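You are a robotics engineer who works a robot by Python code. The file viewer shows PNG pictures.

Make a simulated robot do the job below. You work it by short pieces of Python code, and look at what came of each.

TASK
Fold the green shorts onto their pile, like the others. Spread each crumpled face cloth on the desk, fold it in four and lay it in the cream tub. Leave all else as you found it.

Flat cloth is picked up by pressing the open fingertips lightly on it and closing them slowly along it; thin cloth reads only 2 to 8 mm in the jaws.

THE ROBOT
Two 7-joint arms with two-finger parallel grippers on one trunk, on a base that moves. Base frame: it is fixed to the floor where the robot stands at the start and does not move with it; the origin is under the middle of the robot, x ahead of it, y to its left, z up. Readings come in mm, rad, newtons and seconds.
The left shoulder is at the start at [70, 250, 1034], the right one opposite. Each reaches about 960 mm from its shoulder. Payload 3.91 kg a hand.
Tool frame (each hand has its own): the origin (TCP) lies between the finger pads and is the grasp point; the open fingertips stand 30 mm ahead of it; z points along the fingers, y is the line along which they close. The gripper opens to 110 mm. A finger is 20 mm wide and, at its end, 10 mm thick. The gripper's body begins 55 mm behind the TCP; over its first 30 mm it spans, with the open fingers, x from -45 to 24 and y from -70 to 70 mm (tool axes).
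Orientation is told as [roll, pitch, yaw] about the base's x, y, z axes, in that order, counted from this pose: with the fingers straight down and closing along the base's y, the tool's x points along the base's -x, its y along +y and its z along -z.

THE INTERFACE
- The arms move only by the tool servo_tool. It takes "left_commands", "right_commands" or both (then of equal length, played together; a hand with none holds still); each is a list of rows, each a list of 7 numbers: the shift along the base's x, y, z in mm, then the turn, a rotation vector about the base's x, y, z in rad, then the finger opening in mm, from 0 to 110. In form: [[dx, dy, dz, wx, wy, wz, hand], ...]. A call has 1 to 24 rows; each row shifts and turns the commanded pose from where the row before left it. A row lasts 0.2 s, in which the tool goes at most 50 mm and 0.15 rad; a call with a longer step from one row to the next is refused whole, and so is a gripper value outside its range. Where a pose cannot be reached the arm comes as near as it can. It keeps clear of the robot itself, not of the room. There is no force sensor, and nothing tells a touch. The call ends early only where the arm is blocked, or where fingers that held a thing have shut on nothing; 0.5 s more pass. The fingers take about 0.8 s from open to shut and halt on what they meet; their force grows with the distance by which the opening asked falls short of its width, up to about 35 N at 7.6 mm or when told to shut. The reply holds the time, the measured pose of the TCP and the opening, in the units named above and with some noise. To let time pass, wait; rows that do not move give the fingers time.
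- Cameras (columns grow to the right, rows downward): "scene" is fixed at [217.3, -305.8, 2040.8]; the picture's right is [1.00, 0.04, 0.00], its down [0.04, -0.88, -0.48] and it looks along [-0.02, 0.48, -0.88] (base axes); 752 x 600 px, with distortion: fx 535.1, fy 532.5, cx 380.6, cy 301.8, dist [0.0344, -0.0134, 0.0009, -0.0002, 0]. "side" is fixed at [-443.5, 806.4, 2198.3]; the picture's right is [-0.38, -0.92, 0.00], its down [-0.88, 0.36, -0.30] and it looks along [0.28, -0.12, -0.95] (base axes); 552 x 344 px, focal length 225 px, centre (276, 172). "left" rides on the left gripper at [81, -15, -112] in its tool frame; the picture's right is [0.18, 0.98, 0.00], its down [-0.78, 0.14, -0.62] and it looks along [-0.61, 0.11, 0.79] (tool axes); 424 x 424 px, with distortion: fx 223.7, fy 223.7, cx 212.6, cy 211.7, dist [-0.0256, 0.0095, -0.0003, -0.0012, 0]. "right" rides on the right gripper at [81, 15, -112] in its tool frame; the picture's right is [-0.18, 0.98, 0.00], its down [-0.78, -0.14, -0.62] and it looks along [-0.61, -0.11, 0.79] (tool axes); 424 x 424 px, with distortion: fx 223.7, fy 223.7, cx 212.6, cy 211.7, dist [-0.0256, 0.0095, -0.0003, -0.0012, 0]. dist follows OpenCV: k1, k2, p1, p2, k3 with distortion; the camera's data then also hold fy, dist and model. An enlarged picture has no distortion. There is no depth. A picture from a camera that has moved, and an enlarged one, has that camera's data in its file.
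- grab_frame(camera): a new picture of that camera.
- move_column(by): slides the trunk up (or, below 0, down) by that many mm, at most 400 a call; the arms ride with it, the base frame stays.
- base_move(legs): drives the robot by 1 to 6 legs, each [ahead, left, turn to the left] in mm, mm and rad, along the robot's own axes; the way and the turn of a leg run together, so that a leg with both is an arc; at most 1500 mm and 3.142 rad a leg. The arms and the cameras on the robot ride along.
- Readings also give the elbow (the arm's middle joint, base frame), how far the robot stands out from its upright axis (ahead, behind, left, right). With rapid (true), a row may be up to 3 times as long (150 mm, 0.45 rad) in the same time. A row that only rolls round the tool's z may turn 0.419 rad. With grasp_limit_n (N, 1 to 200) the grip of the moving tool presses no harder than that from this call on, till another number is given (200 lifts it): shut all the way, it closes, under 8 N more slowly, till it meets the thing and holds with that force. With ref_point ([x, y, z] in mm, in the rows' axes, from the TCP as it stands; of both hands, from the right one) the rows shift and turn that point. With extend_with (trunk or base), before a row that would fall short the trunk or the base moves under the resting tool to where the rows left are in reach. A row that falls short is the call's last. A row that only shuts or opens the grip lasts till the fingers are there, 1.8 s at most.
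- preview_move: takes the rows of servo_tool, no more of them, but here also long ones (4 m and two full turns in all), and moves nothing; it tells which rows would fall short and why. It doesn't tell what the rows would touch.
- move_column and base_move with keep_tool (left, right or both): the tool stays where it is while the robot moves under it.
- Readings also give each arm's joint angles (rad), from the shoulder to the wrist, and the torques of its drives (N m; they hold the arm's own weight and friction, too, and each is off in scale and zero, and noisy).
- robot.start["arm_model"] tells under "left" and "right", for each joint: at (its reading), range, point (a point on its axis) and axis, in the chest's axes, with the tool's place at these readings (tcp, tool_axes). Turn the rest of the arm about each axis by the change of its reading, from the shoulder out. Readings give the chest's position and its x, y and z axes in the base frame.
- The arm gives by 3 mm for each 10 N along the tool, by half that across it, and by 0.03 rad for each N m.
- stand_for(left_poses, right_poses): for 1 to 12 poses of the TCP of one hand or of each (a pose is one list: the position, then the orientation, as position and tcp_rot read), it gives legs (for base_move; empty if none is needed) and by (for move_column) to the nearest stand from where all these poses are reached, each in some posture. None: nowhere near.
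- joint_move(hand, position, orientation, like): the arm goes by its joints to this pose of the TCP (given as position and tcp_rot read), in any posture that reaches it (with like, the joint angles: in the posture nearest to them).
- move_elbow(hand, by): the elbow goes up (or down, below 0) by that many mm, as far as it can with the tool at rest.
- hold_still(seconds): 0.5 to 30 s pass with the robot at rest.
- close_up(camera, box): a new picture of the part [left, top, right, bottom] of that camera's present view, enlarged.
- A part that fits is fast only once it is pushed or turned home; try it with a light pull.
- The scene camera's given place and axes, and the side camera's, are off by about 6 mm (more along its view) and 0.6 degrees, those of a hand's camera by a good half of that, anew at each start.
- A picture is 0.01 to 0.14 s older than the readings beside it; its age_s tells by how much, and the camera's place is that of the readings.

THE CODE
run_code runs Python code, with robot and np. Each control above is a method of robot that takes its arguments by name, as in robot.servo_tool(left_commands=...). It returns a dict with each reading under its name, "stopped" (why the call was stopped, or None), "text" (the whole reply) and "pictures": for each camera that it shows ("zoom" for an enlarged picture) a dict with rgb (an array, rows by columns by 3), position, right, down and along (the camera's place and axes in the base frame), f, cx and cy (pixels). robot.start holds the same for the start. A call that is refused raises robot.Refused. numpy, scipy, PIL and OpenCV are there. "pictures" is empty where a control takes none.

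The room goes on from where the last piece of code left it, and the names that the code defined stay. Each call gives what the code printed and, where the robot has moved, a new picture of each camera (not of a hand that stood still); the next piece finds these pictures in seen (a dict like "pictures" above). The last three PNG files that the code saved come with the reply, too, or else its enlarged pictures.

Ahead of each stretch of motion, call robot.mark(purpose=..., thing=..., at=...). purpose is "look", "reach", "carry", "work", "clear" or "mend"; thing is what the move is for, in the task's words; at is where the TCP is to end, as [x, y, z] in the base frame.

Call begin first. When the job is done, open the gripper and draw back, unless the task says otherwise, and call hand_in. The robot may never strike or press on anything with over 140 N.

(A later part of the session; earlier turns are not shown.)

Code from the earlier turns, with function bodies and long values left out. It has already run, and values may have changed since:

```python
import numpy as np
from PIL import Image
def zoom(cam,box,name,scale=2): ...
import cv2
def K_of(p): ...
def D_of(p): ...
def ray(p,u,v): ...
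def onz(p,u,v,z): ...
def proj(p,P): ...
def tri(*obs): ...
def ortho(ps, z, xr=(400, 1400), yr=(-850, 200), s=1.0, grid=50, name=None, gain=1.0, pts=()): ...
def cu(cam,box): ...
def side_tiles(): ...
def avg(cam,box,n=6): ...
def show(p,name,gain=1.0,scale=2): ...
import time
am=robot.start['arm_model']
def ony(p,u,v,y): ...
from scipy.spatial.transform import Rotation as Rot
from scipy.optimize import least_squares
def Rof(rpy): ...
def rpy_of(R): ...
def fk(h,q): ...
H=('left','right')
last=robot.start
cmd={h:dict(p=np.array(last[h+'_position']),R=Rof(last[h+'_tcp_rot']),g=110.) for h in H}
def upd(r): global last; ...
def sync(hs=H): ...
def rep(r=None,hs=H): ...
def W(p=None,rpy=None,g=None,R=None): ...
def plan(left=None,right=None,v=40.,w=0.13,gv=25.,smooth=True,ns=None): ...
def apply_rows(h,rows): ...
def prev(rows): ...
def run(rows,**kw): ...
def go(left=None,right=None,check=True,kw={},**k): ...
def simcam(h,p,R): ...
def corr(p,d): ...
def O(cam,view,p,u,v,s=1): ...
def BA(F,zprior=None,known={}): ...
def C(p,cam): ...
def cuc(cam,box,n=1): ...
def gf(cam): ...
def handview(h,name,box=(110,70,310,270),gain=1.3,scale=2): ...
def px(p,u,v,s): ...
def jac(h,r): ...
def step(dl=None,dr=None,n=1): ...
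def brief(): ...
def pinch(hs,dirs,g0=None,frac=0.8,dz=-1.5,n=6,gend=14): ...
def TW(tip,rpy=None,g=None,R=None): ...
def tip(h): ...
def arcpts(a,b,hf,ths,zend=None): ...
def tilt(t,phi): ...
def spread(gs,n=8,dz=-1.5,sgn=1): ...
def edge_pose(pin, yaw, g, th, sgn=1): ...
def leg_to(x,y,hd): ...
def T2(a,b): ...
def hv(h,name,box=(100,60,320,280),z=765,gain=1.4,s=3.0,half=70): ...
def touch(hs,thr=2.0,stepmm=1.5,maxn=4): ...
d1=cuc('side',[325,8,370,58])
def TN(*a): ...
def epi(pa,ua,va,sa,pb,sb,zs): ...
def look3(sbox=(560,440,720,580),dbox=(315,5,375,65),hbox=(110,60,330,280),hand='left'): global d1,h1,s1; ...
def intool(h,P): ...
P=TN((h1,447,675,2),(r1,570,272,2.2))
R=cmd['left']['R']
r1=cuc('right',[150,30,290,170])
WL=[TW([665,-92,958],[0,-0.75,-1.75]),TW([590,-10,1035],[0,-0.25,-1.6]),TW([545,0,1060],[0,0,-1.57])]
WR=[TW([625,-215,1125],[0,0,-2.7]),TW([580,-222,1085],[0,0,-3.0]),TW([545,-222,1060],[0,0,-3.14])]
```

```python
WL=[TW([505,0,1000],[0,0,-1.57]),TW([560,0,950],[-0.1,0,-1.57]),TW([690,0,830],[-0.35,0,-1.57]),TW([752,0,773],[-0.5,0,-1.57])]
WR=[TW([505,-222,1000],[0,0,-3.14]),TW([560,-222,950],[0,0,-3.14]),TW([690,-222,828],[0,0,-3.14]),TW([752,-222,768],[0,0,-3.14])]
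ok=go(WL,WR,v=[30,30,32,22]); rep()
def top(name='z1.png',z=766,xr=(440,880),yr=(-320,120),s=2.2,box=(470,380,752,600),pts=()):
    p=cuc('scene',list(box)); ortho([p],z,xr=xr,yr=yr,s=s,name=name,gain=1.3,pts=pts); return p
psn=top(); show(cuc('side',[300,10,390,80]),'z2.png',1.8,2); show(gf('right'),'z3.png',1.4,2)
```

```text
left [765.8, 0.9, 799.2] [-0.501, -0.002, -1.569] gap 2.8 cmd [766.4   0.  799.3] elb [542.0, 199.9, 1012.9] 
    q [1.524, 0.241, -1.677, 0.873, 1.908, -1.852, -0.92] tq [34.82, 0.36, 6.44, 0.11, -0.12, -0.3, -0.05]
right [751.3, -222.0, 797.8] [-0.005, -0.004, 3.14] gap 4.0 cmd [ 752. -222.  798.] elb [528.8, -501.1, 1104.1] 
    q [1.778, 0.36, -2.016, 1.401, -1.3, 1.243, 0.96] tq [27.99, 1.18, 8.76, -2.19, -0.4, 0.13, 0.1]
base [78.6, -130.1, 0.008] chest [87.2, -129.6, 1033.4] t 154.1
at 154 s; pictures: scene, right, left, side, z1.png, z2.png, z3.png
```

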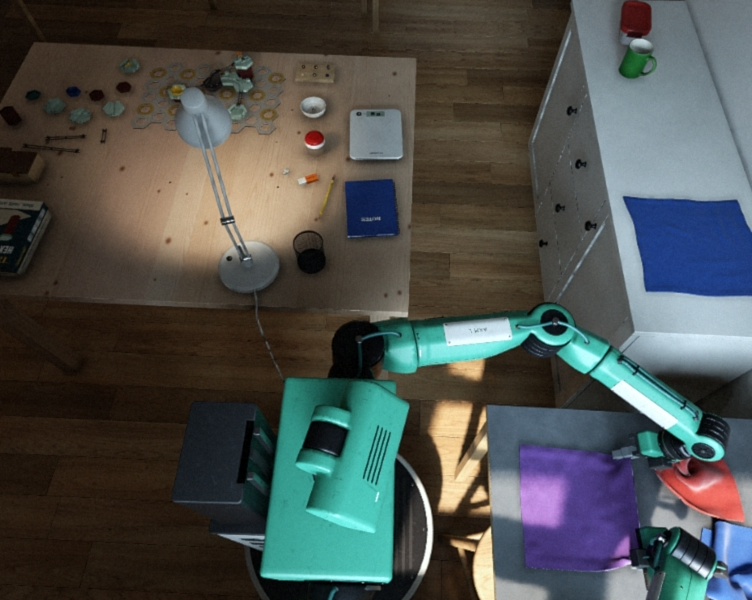

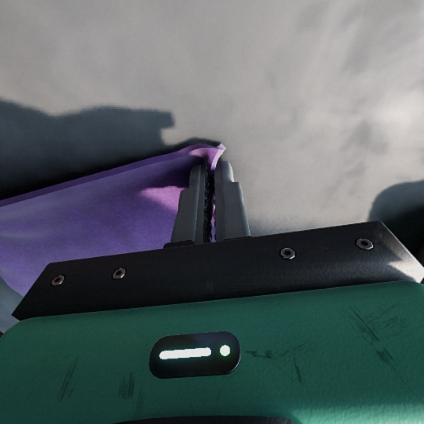

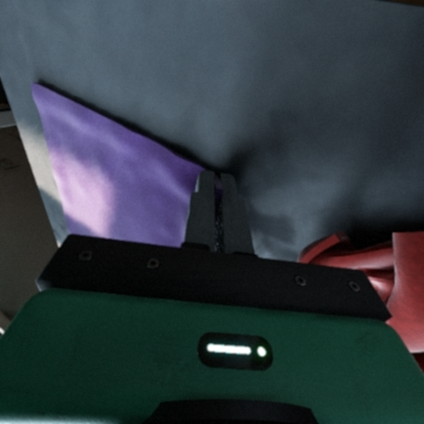

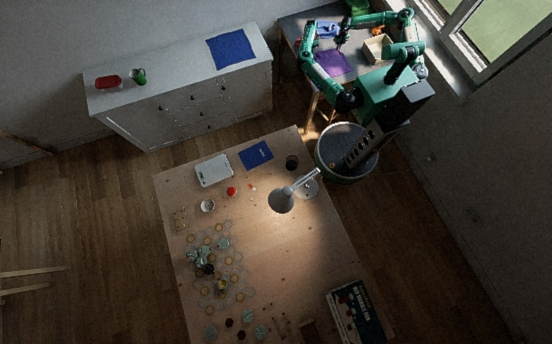

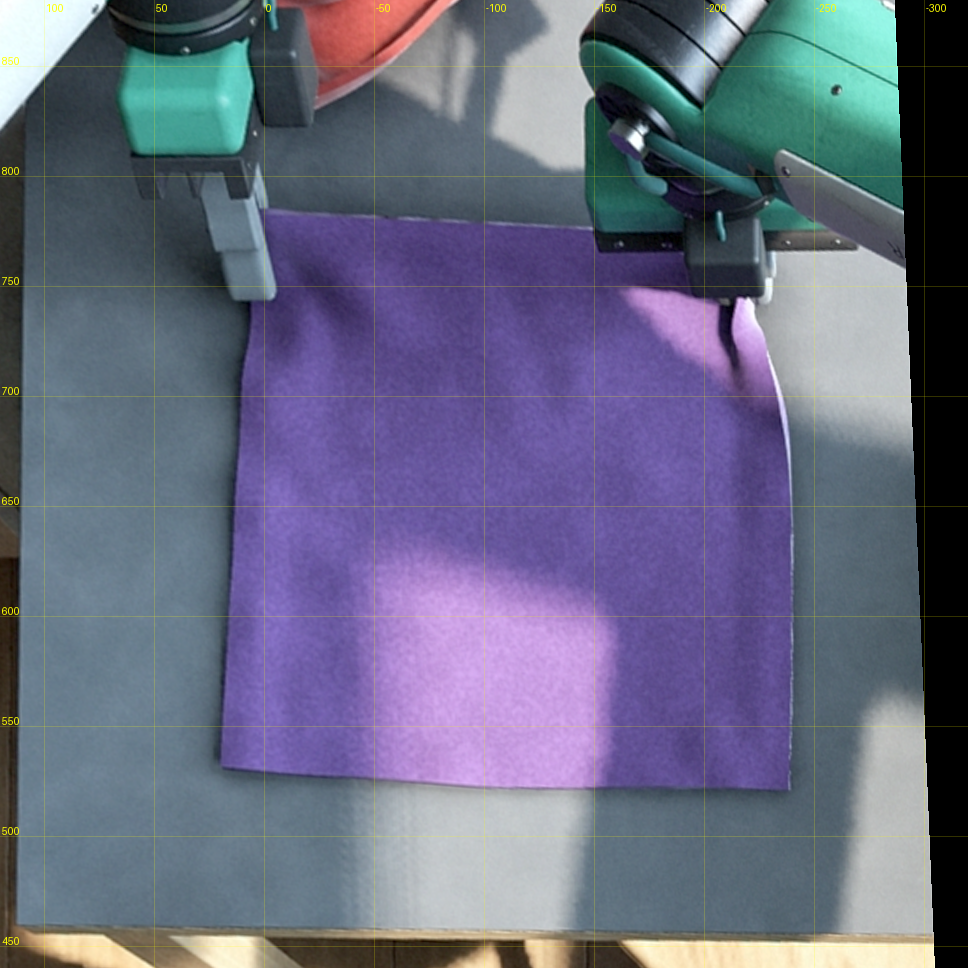

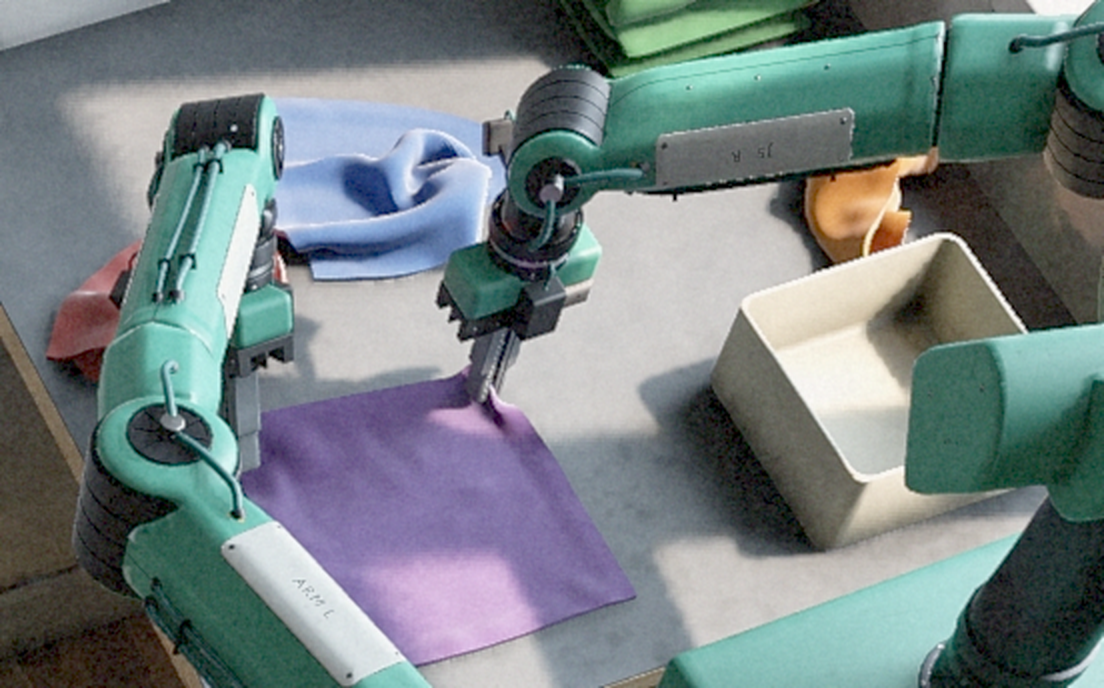

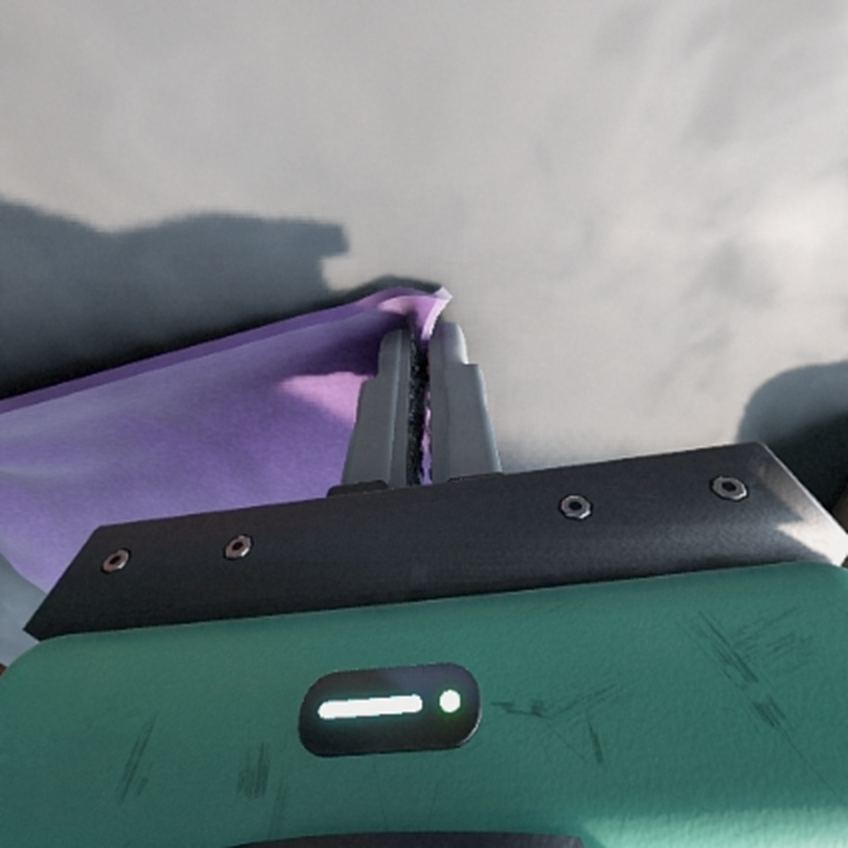

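```python
robot.mark(purpose="reach",thing="purple face cloth",at=[762,-225,795])
WL=[TW([748,0,780],[-0.5,0,-1.57],24),TW([778,0,800],[-0.35,0,-1.57],30),TW([772,-8,812],[0,0,-1.6],32)]
WR=[TW([752,-232,769],[0,0,-3.14],30),TW([754,-232,800],[0,0,-3.4],32),TW([764,-228,812],[0,0,-4.73],32)]
ok=go(WL,WR,v=[10,18,25],w=0.148,gv=15); rep()
psn=top(); pL=hv('left','l'); pR=hv('right','r'); Image.open('z1.png').save('z9.png')
```

```text
left [771.9, -7.4, 842.3] [-0.002, -0.002, -1.599] gap 32.8 cmd [772.  -8. 842.] elb [521.0, 268.9, 1062.0] 
    q [1.653, 0.421, -1.7, 1.333, 1.663, -1.492, -0.7] tq [31.29, -1.46, 8.46, 0.55, -0.13, -0.02, -0.09]
right [763.0, -228.3, 842.2] [0.004, 0.003, 1.55] gap 33.0 cmd [ 764. -228.  842.] elb [520.2, -485.1, 1156.0] 
    q [1.92, 0.316, -2.149, 1.363, -1.127, 1.218, 2.47] tq [27.95, 0.51, 9.04, -3.34, -0.27, 0.05, -0.1]
base [78.6, -130.1, 0.008] chest [86.9, -129.5, 1034.2] t 157.4
at 157 s; pictures: scene, right, left, side, ra.png, rb.png, z9.png
```

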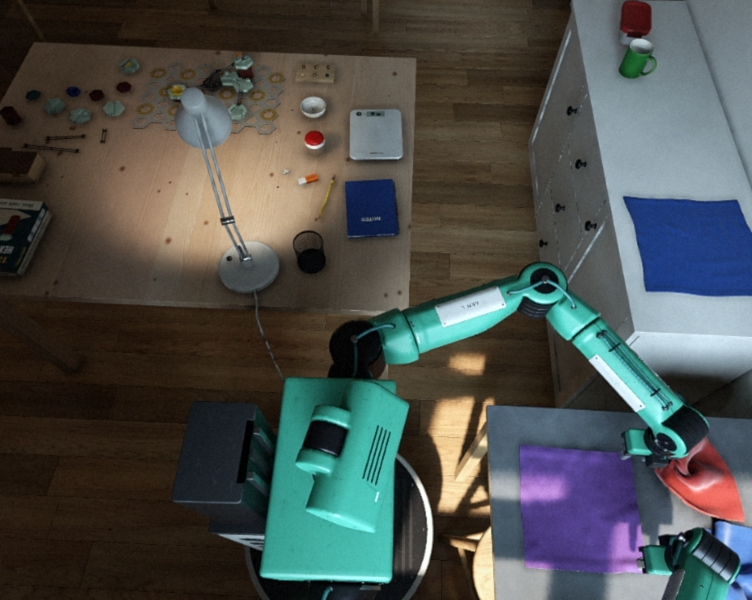

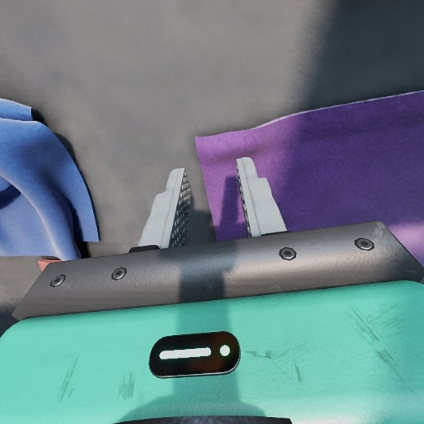

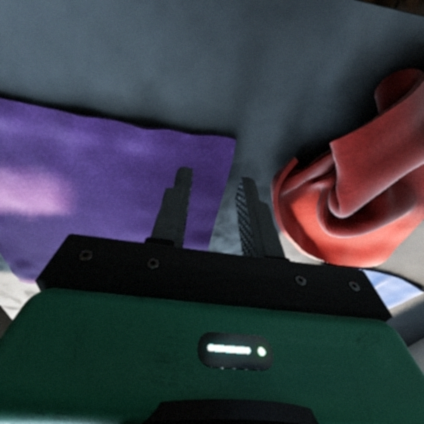

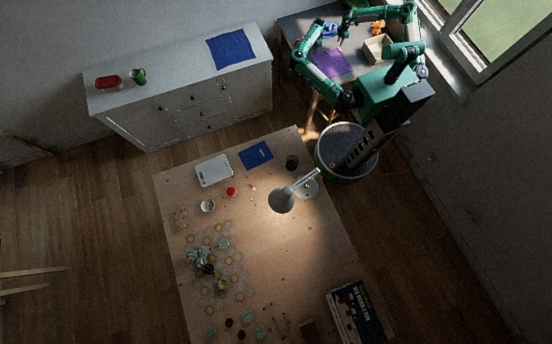

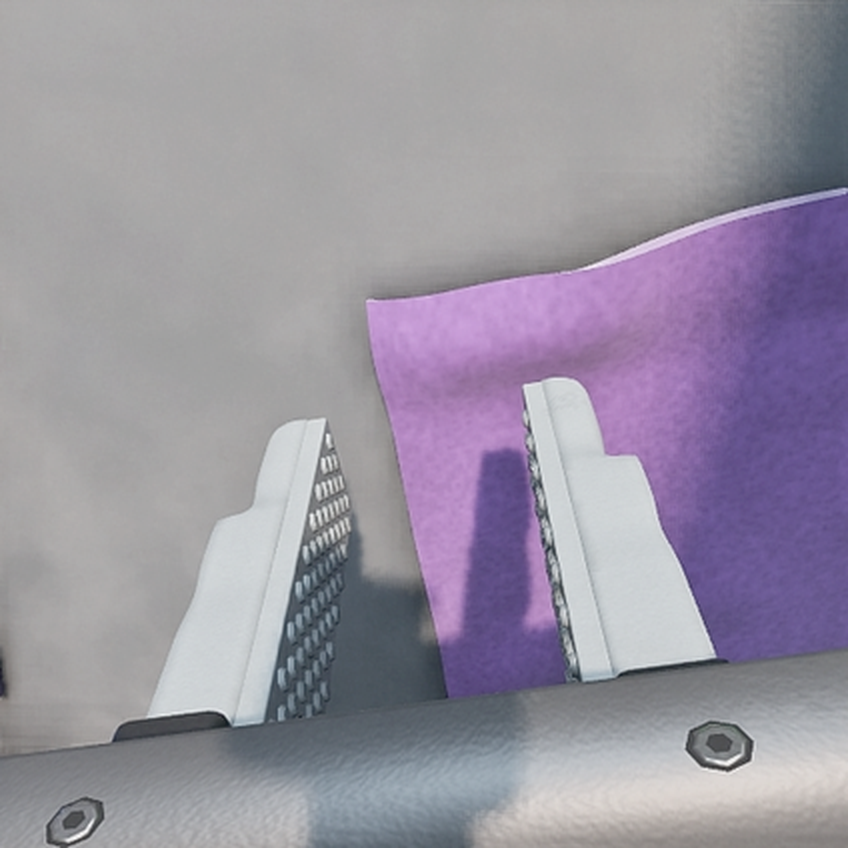

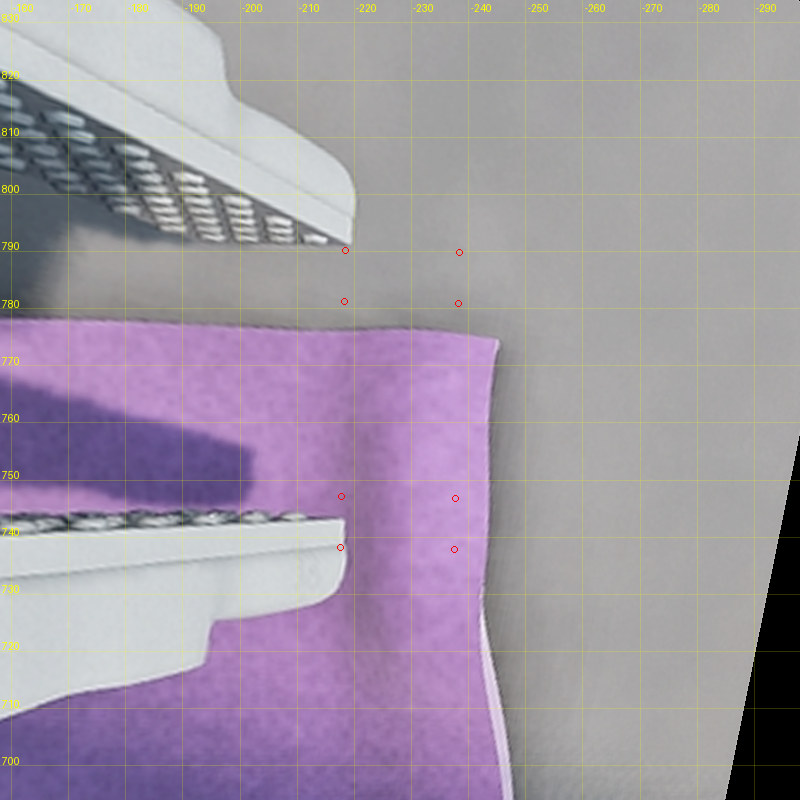

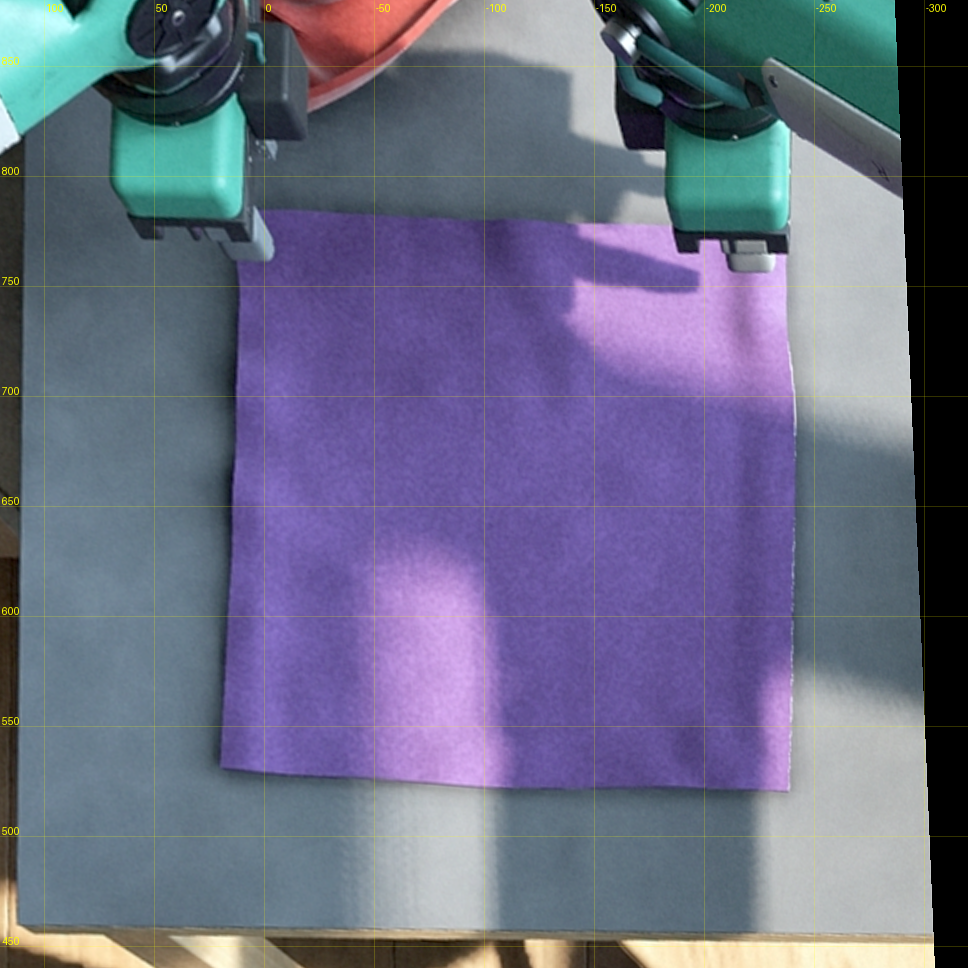

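```python
pL=hv('left','l',gain=1.7)
```

```text
at 157 s; pictures: la.png, lb.png
```

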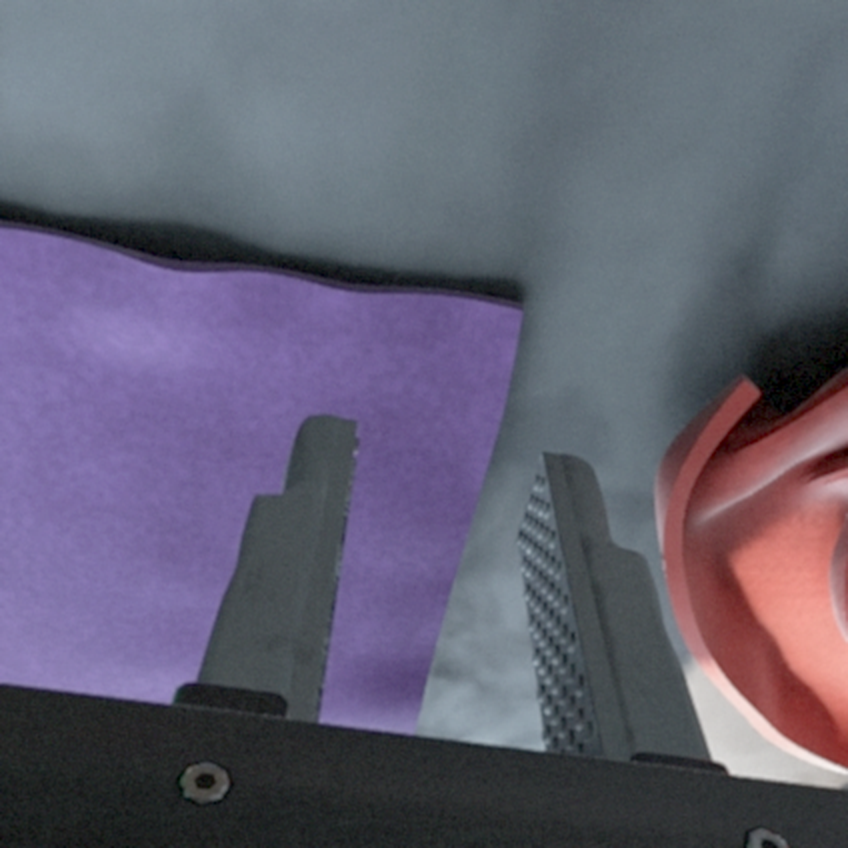

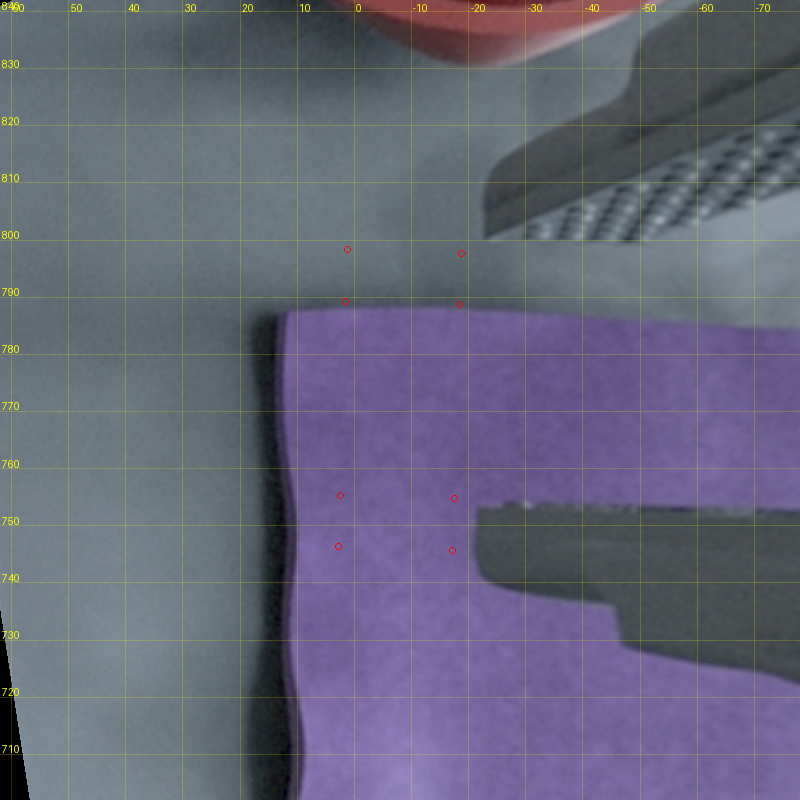

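```python
ok=go([W([773.5,-6,808]),W([773.5,-6,793.5])],[W([762,-227,808]),W([762,-227,794])],v=[30,10]); brief()
touch(H,thr=1.7,maxn=2)
pinch(H,[(-1,0),(-1,0)],dz=0,n=4,gend=13,frac=0.6); brief()
a1=handview('left','z1.png',(130,80,290,240),1.6,2); a2=handview('right','z2.png',(130,80,290,240),1.3,2)
```

```text
left [773.1, -4.3, 794.2] dz 0.7 gap 29.8 tq [31.37, -1.53, 6.79, 0.0] | right [760.7, -226.7, 795.4] dz 1.4 gap 30.0 tq [25.56, -0.3, 7.57, -3.22]
left [772.9, -5.0, 793.1] dz 2.6 gap 30.0 tq [28.08, -0.88, 6.66, 0.3] | right [760.5, -226.9, 795.2] dz 2.7 gap 30.0 tq [25.33, 0.72, 7.25, -3.5]
left [768.1, -5.3, 793.1] dz 2.6 gap 4.2 tq [27.72, -1.55, 6.85, 0.37] | right [755.2, -227.0, 795.0] dz 2.5 gap 4.0 tq [24.79, 0.28, 7.36, -2.36]
at 163 s; pictures: scene, right, left, side, z1.png, z2.png
```

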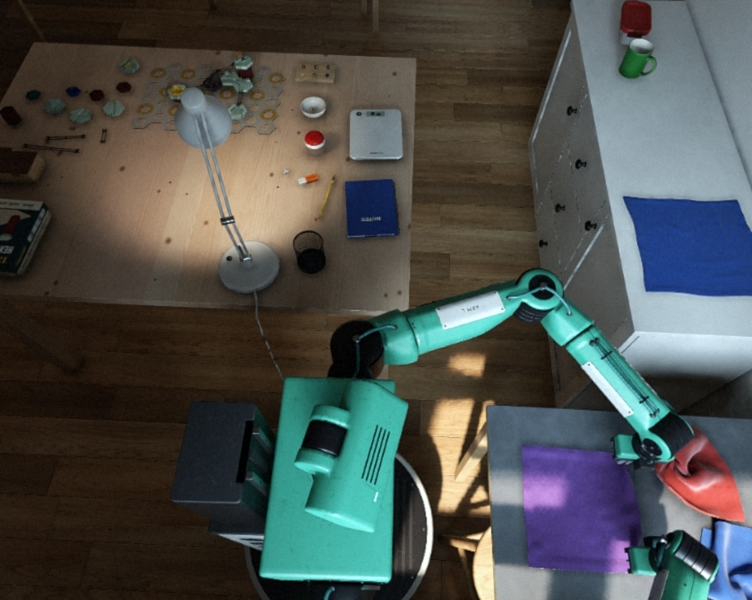

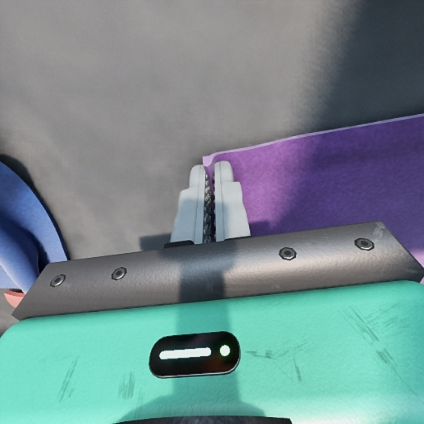

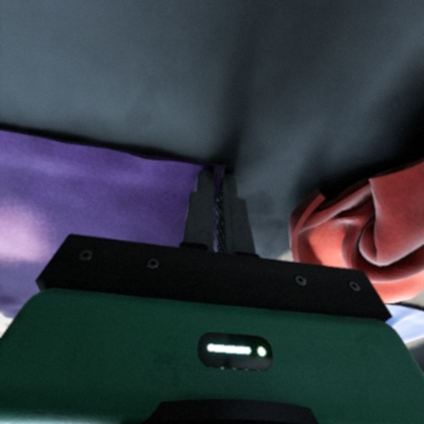

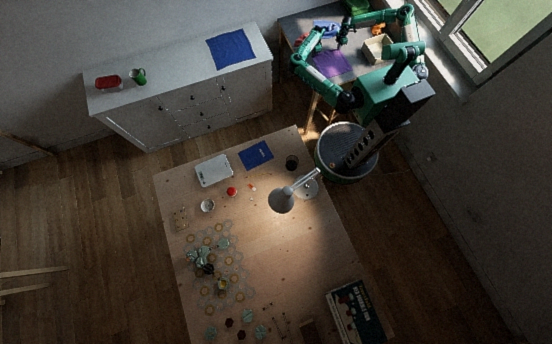

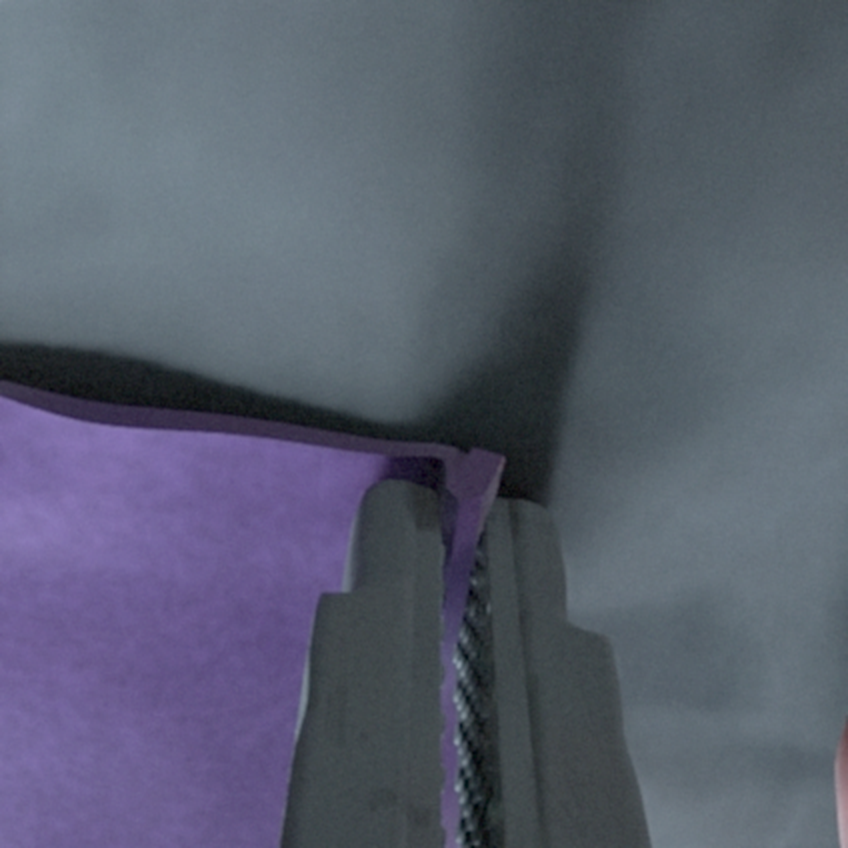

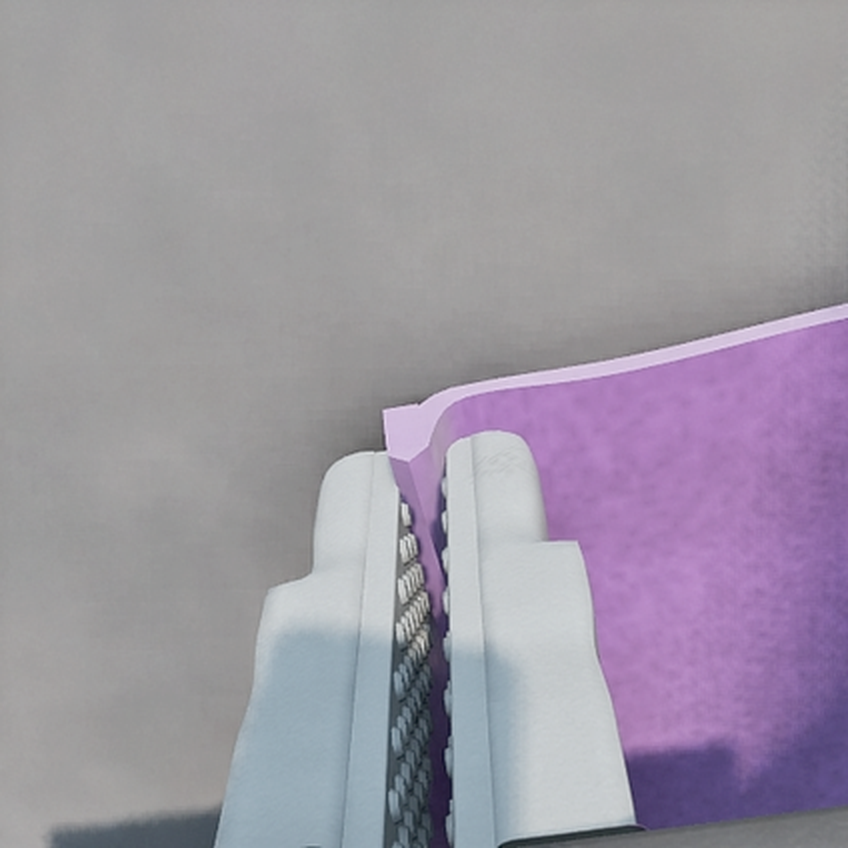

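```python
ths12=np.linspace(0,np.pi,13)[1:]
def foldW(h,b,roll_end,yaw,hf=0.85,pitch=0,ths=ths12,dz0=4):
    a=tip(h)+[0,0,dz0]
    return [TW(p,[roll_end*np.clip((t/np.pi-0.15)/0.8,0,1),pitch,yaw]) for p,t in zip(arcpts(a,b,hf,ths),ths)]
WL=foldW('left',[577,0,778],0.7,-1.6); WR=foldW('right',[565,-226,778],-0.7,-4.73)
robot.mark(purpose="work",thing="purple face cloth",at=WR[-1]['p'].tolist())
ok=go(WL,WR,v=45); rep()
psn=top(); a1=handview('left','z2.png',(60,40,380,360),1.6,2); a2=handview('right','z3.png',(60,40,380,360),1.4,2)
```

```text
!! stopped stopped in row 11 (right hand): the arm was blocked; the commanded pose is now the measured one ['left', 'right']
time_s: 167.1
left_position: [589.2, 1.5, 859.5]
left_tcp_rot: [0.525, -0.004, -1.6]
left_finger_gap: 4.0
left_joint angles: [1.737, 0.712, -1.778, 2.278, 1.068, -1.405, 0.033]
left_joint torques: [21.94, -1.57, 6.43, 0.5, -0.5, 0.05, 0.06]
left_elbow: [461.1, 369.0, 1082.0]
right_position: [576.1, -226.2, 873.7]
right_tcp_rot: [-0.526, 0.0, 1.55]
right_finger_gap: 4.0
right_joint angles: [1.173, 0.55, -1.14, 2.281, -2.269, 1.939, 3.019]
right_joint torques: [20.16, 1.07, 8.47, 2.06, -0.78, -0.11, -0.09]
right_elbow: [481.0, -569.7, 905.9]
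left joints allow a turn about the tool's z of: [3.316, -3.491]
right joints allow a turn about the tool's z of: [0.0, -6.283]
trunk travel left (down, up): [-469.0, 471.0]
robot x, y, heading: [78.6, -130.2, 0.008]
stands out: [530.0, 290.0, 570.0, 520.0]
chest position: [85.5, -129.1, 1033.8]
chest axes: [[1.0, 0.0069, -0.0036], [-0.0069, 1.0, -0.0003], [0.0036, 0.0003, 1.0]]
stopped in row 11 (right hand): the arm was blocked; the commanded pose is now the measured one
STOPPED stopped in row 11 (right hand): the arm was blocked; the commanded pose is now the measured one
left [589.2, 1.5, 859.5] [0.525, -0.004, -1.6] gap 4.0 cmd [589.2   1.5 859.5] elb [461.1, 369.0, 1082.0] 
    q [1.737, 0.712, -1.778, 2.278, 1.068, -1.405, 0.033] tq [21.94, -1.57, 6.43, 0.5, -0.5, 0.05, 0.06]
right [576.1, -226.2, 873.7] [-0.526, 0.0, 1.55] gap 4.0 cmd [ 576.1 -226.2  873.7] elb [481.0, -569.7, 905.9] 
    q [1.173, 0.55, -1.14, 2.281, -2.269, 1.939, 3.019] tq [20.16, 1.07, 8.47, 2.06, -0.78, -0.11, -0.09]
base [78.6, -130.2, 0.008] chest [85.5, -129.1, 1033.8] t 167.1
at 167 s; pictures: scene, right, left, side, z1.png, z2.png, z3.png
```

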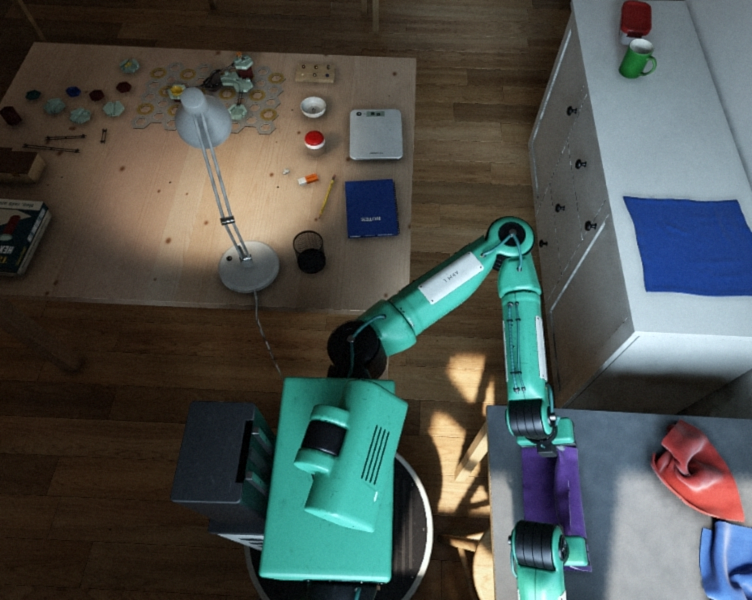

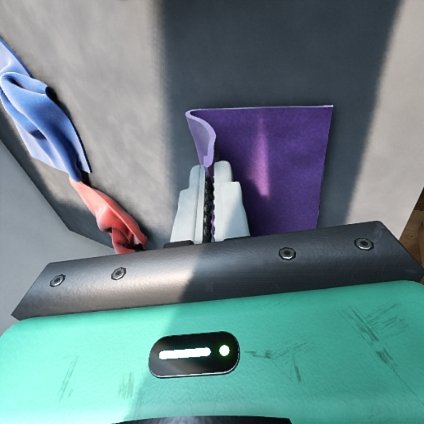

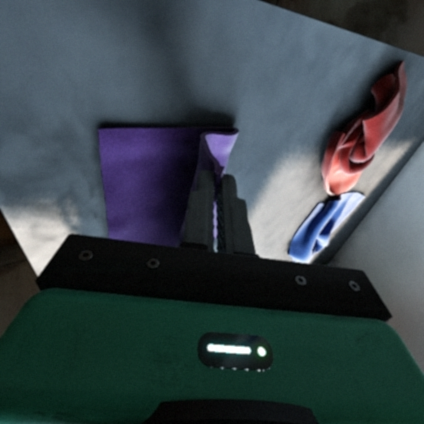

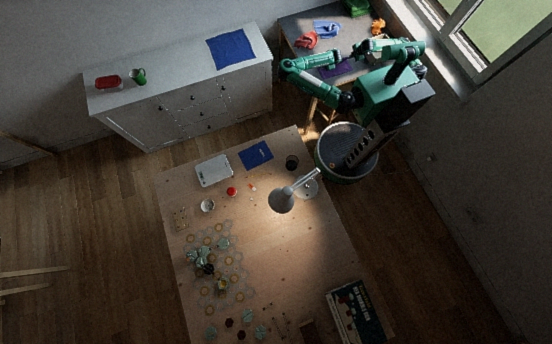

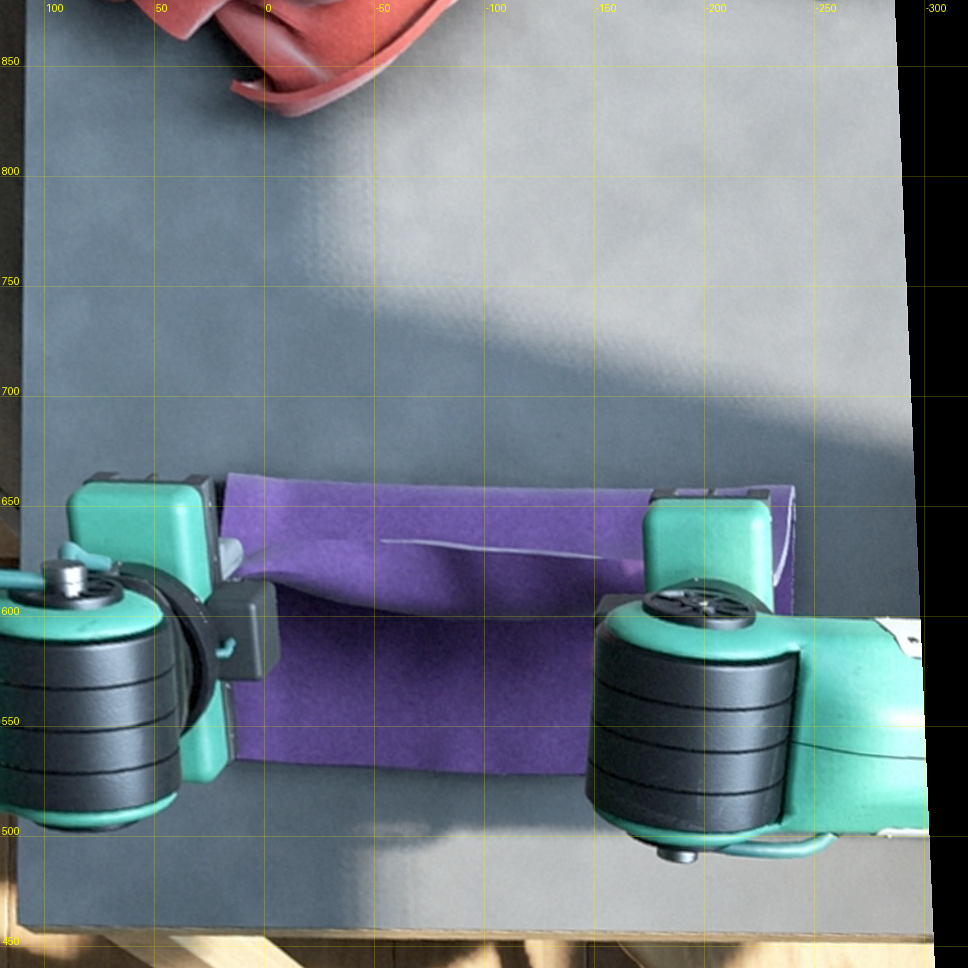

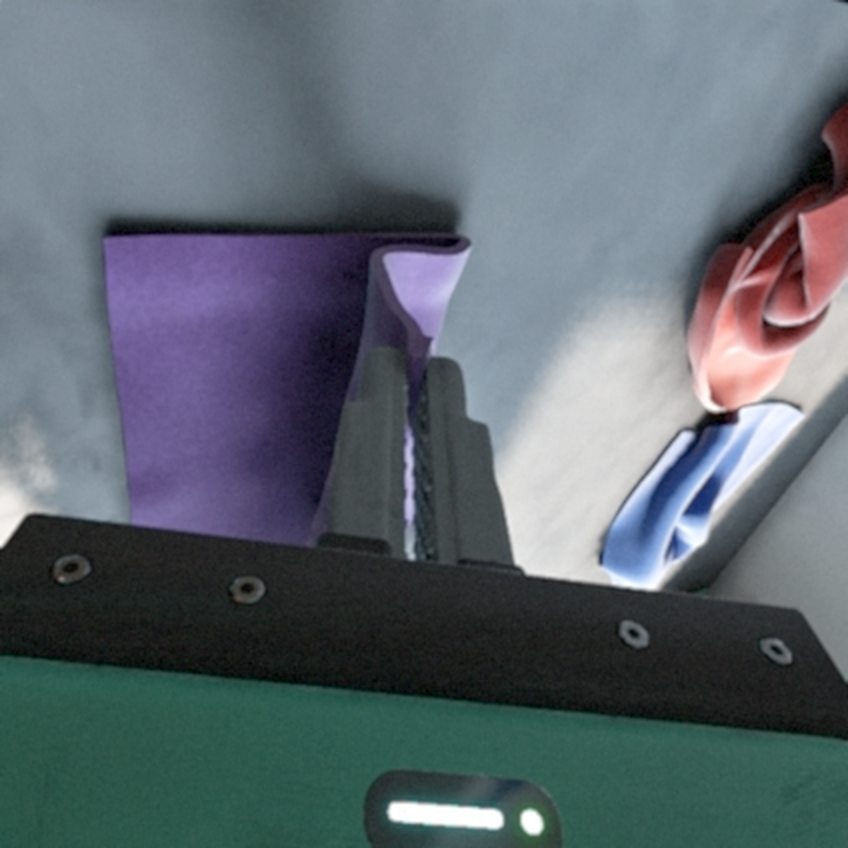

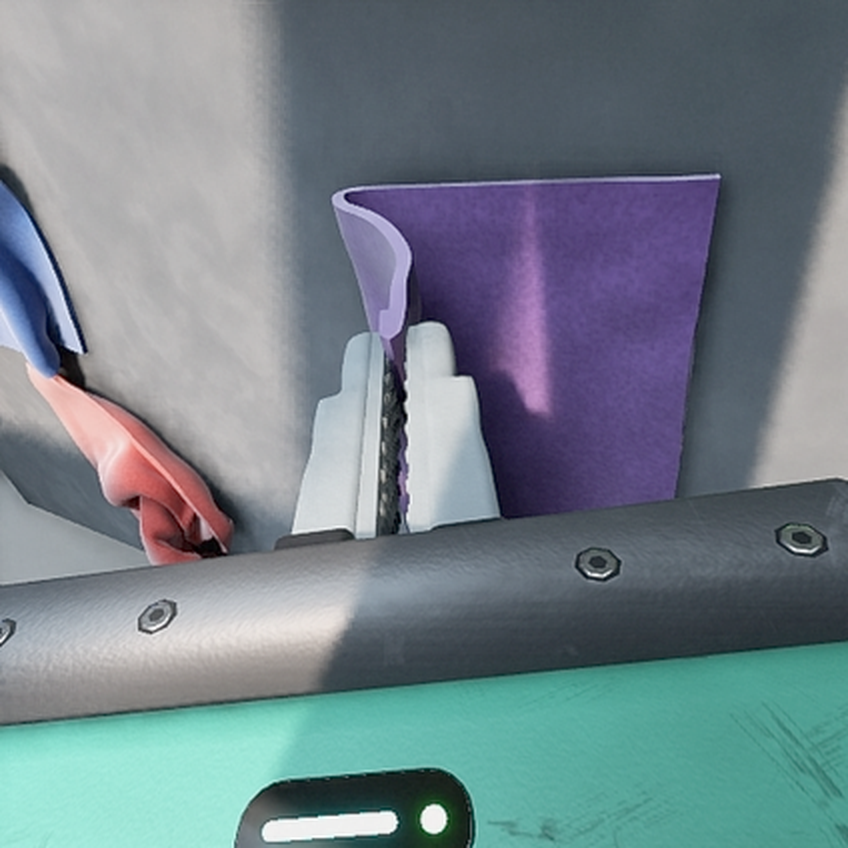

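```python
pt2=cuc('side',[350,20,420,70],2); show(pt2,'z1.png',1.5,2)
show(cuc('side',[330,10,450,90],2),'z2.png',1.5,2)
print(robot.preview_move(right_commands=[[0,0,0,0,0,0,0]])['text'])
```

```text
every row is in reach
at 167 s; pictures: scene, side, z1.png, z2.png
```

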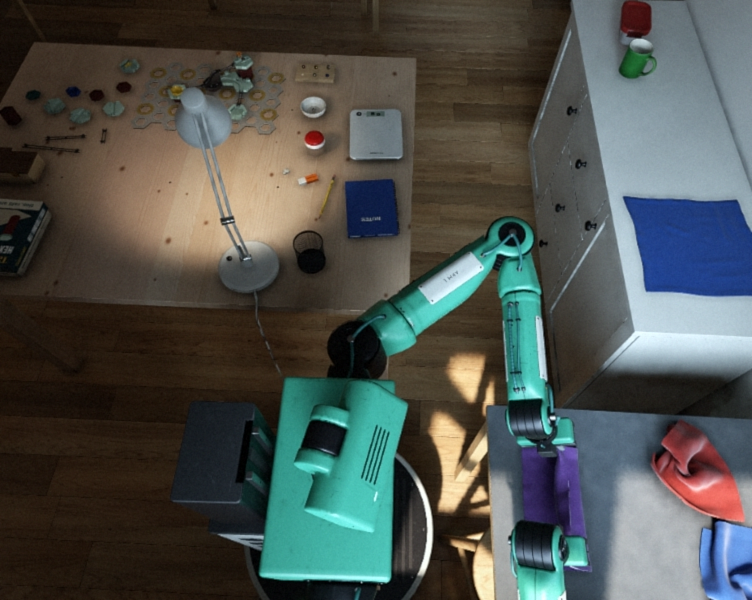

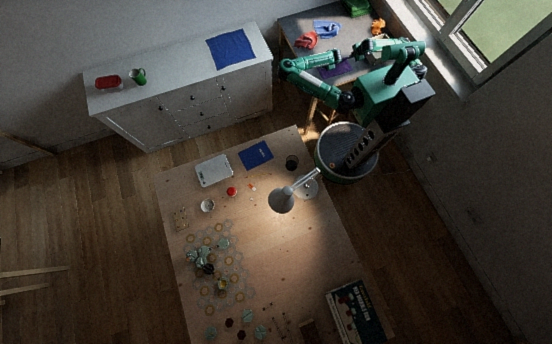

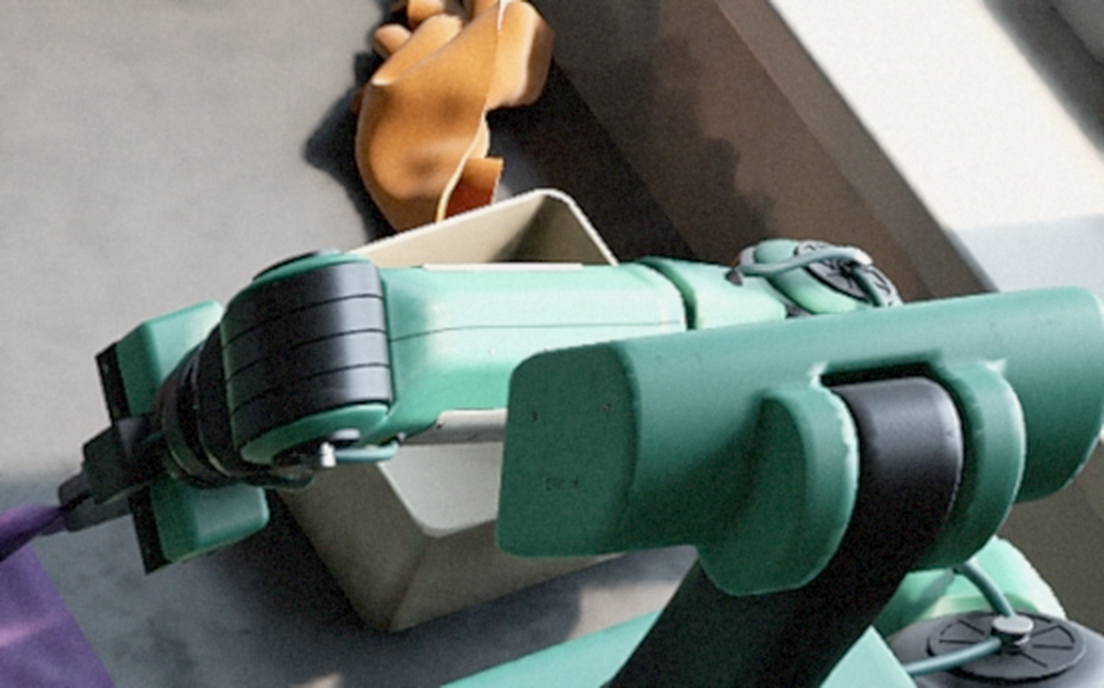

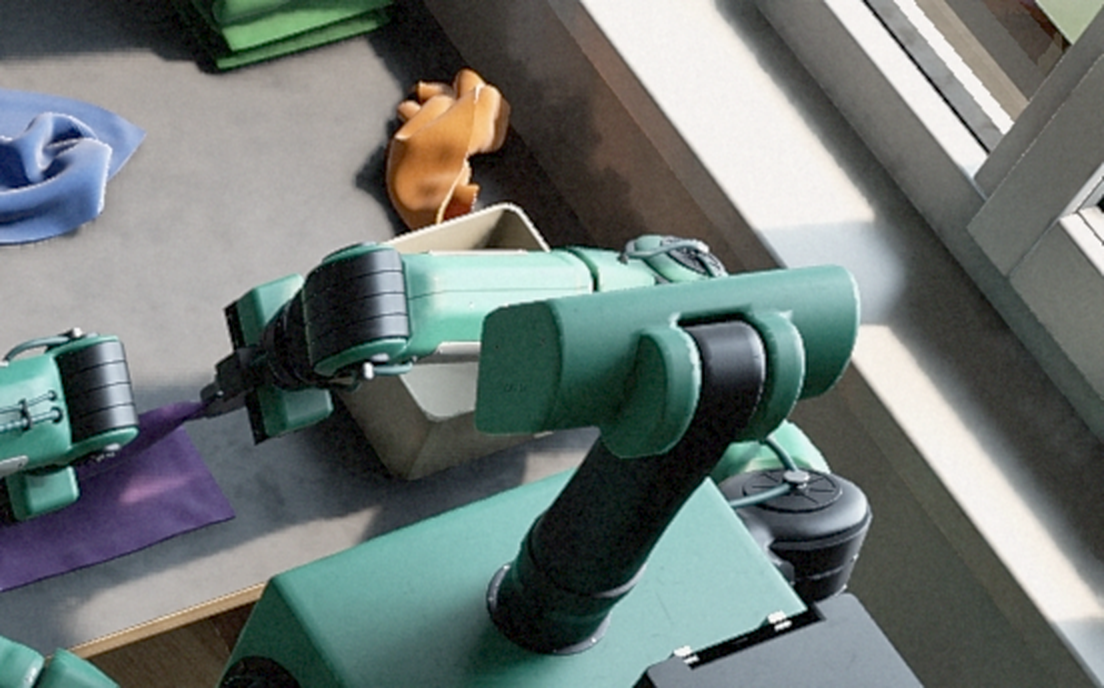

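```python
def chestT(r=None):
    r=r or last; return np.array(r['chest position']),np.array(r['chest axes']).T
def fkw(h,q):
    o,A=chestT(); p,R,pts=fk(h,q); return o+A@p,A@R,o+pts@A.T
AX={h:np.array([np.array(a)/np.linalg.norm(a) for a in am[h]['axis']]) for h in H}
def fkJ(h,q):
    m=am[h]; R=np.eye(3); t=np.zeros(3); pts=[]; ax=[]
    for i in range(7):
        p=np.array(m['point'][i]);a=AX[h][i]
        pts.append(R@p+t); ax.append(R@a)
        Ri=cv2.Rodrigues(a*(q[i]-m['at'][i]))[0]
        t=R@(p-Ri@p)+t; R=R@Ri
    P=R@np.array(m['tcp'])+t; pts=np.array(pts); ax=np.array(ax)
    J=np.vstack([np.cross(ax,P-pts).T/300,ax.T]); return P,R@np.array(m['tool_axes']).T,pts,J
def simik(h,rows,q0=None,verbose=True):
    q=np.array(last[h+'_joint angles'] if q0 is None else q0,float); o,A=chestT(); lim=np.array(am[h]['range'])
    p=cmd[h]['p'].copy(); R=cmd[h]['R'].copy(); Q=[];E=[]
    for r_ in rows:
        p=p+r_[:3]; R=Rot.from_rotvec(r_[3:6]).as_matrix()@R
        for it in range(6):
            P,Rc,pts,J=fkJ(h,q); e=np.r_[(A.T@(p-o)-P)/300,Rot.from_matrix(A.T@R@Rc.T).as_rotvec()]
            q=q+J.T@np.linalg.solve(J@J.T+1e-4*np.eye(6),e)
        Q.append(q.copy()); E.append(o+A@pts[3])
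    Q=np.array(Q);E=np.array(E); mg=np.minimum(Q-lim[:,0],lim[:,1]-Q).min(0)
    if verbose: print(f' sim {h}: margins {mg.round(2)} q_end {q.round(2)} elbow_end {E[-1].round()} min y {E[:,1].min():.0f} min z {E[:,2].min():.0f}')
    return mg,E,Q
def go(left=None,right=None,kw={},minm=0.1,dry=False,**k):
    rows=plan(left,right,**k); bad=False
    for h in rows:
        mg,E,Q=simik(h,rows[h],verbose=dry)
        if mg.min()<minm or (h=='right' and (E[:,1].min()<-790 or E[:,2].min()<930)):
            bad=True
            if not dry: simik(h,rows[h])
    t=prev(rows)
    if 'would fall short' in t or bad or dry: print('NOT RUN:',t,'(limit warning)' if bad else ''); return False
    return run(rows,**kw)
for h in H: cmd[h]['g']=0.
print(tip('left'),tip('right'))
rows=plan(right=[TW(tip('right'),[-0.4,0,-4.35])]); mg,E,Q=simik('right',rows['right'])
```

```text
[604.22694663   0.95715027 833.54048943] [ 591.15908532 -226.51321882  847.75533112]
 sim right: margins [1.79 0.98 1.44 0.25 0.64 0.13 0.09] q_end [ 1.18  0.64 -1.09  2.22 -2.05  1.76  2.6 ] elbow_end [ 466. -599.  917.] min y -599 min z 909
at 167 s; pictures: none, as the robot has not moved
```

```python
def ik_elb(h,w,ez,q0=None):
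    o,A=chestT(); q0=np.array(last[h+'_joint angles'] if q0 is None else q0)
    def f(q):
        P,Rc,pts,J=fkJ(h,q); return np.r_[(o+A@P-w['p'])/300,Rot.from_matrix(w['R']@(A@Rc).T).as_rotvec(),((o+A@pts[3])[2]-ez)/300]
    s=least_squares(f,q0); return s.x.round(2),(o+A@fkJ(h,s.x)[2][3]).round()
for rl,yw in [(-0.4,-4.35),(-0.4,-4.25),(-0.25,-4.4),(-0.5,-4.2)]:
    print(rl,yw,ik_elb('right',TW([565,-226,776],[rl,0,yw]),1020),ik_elb('right',TW(tip('right'),[rl,0,yw]),1060))
```

```text
-0.4 -4.35 (array([ 1.53,  0.72, -1.71,  2.29, -2.08,  1.34,  2.86]), array([ 469., -624., 1020.])) (array([ 1.65,  0.72, -1.61,  2.22, -1.88,  1.38,  2.76]), array([ 468., -625., 1060.]))
-0.4 -4.25 (array([ 1.53,  0.74, -1.71,  2.28, -2.07,  1.29,  2.74]), array([ 463., -632., 1020.])) (array([ 1.66,  0.74, -1.62,  2.22, -1.86,  1.34,  2.64]), array([ 463., -632., 1060.]))
-0.25 -4.4 (array([ 1.53,  0.68, -1.66,  2.2 , -1.9 ,  1.41,  2.82]), array([ 479., -610., 1020.])) (array([ 1.65,  0.67, -1.58,  2.13, -1.73,  1.47,  2.73]), array([ 480., -609., 1060.]))
-0.5 -4.2 (array([ 1.53,  0.78, -1.75,  2.33, -2.19,  1.22,  2.74]), array([ 452., -644., 1020.])) (array([ 1.66,  0.79, -1.65,  2.28, -1.96,  1.25,  2.63]), array([ 451., -645., 1060.]))
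at 167 s; pictures: none, as the robot has not moved
```

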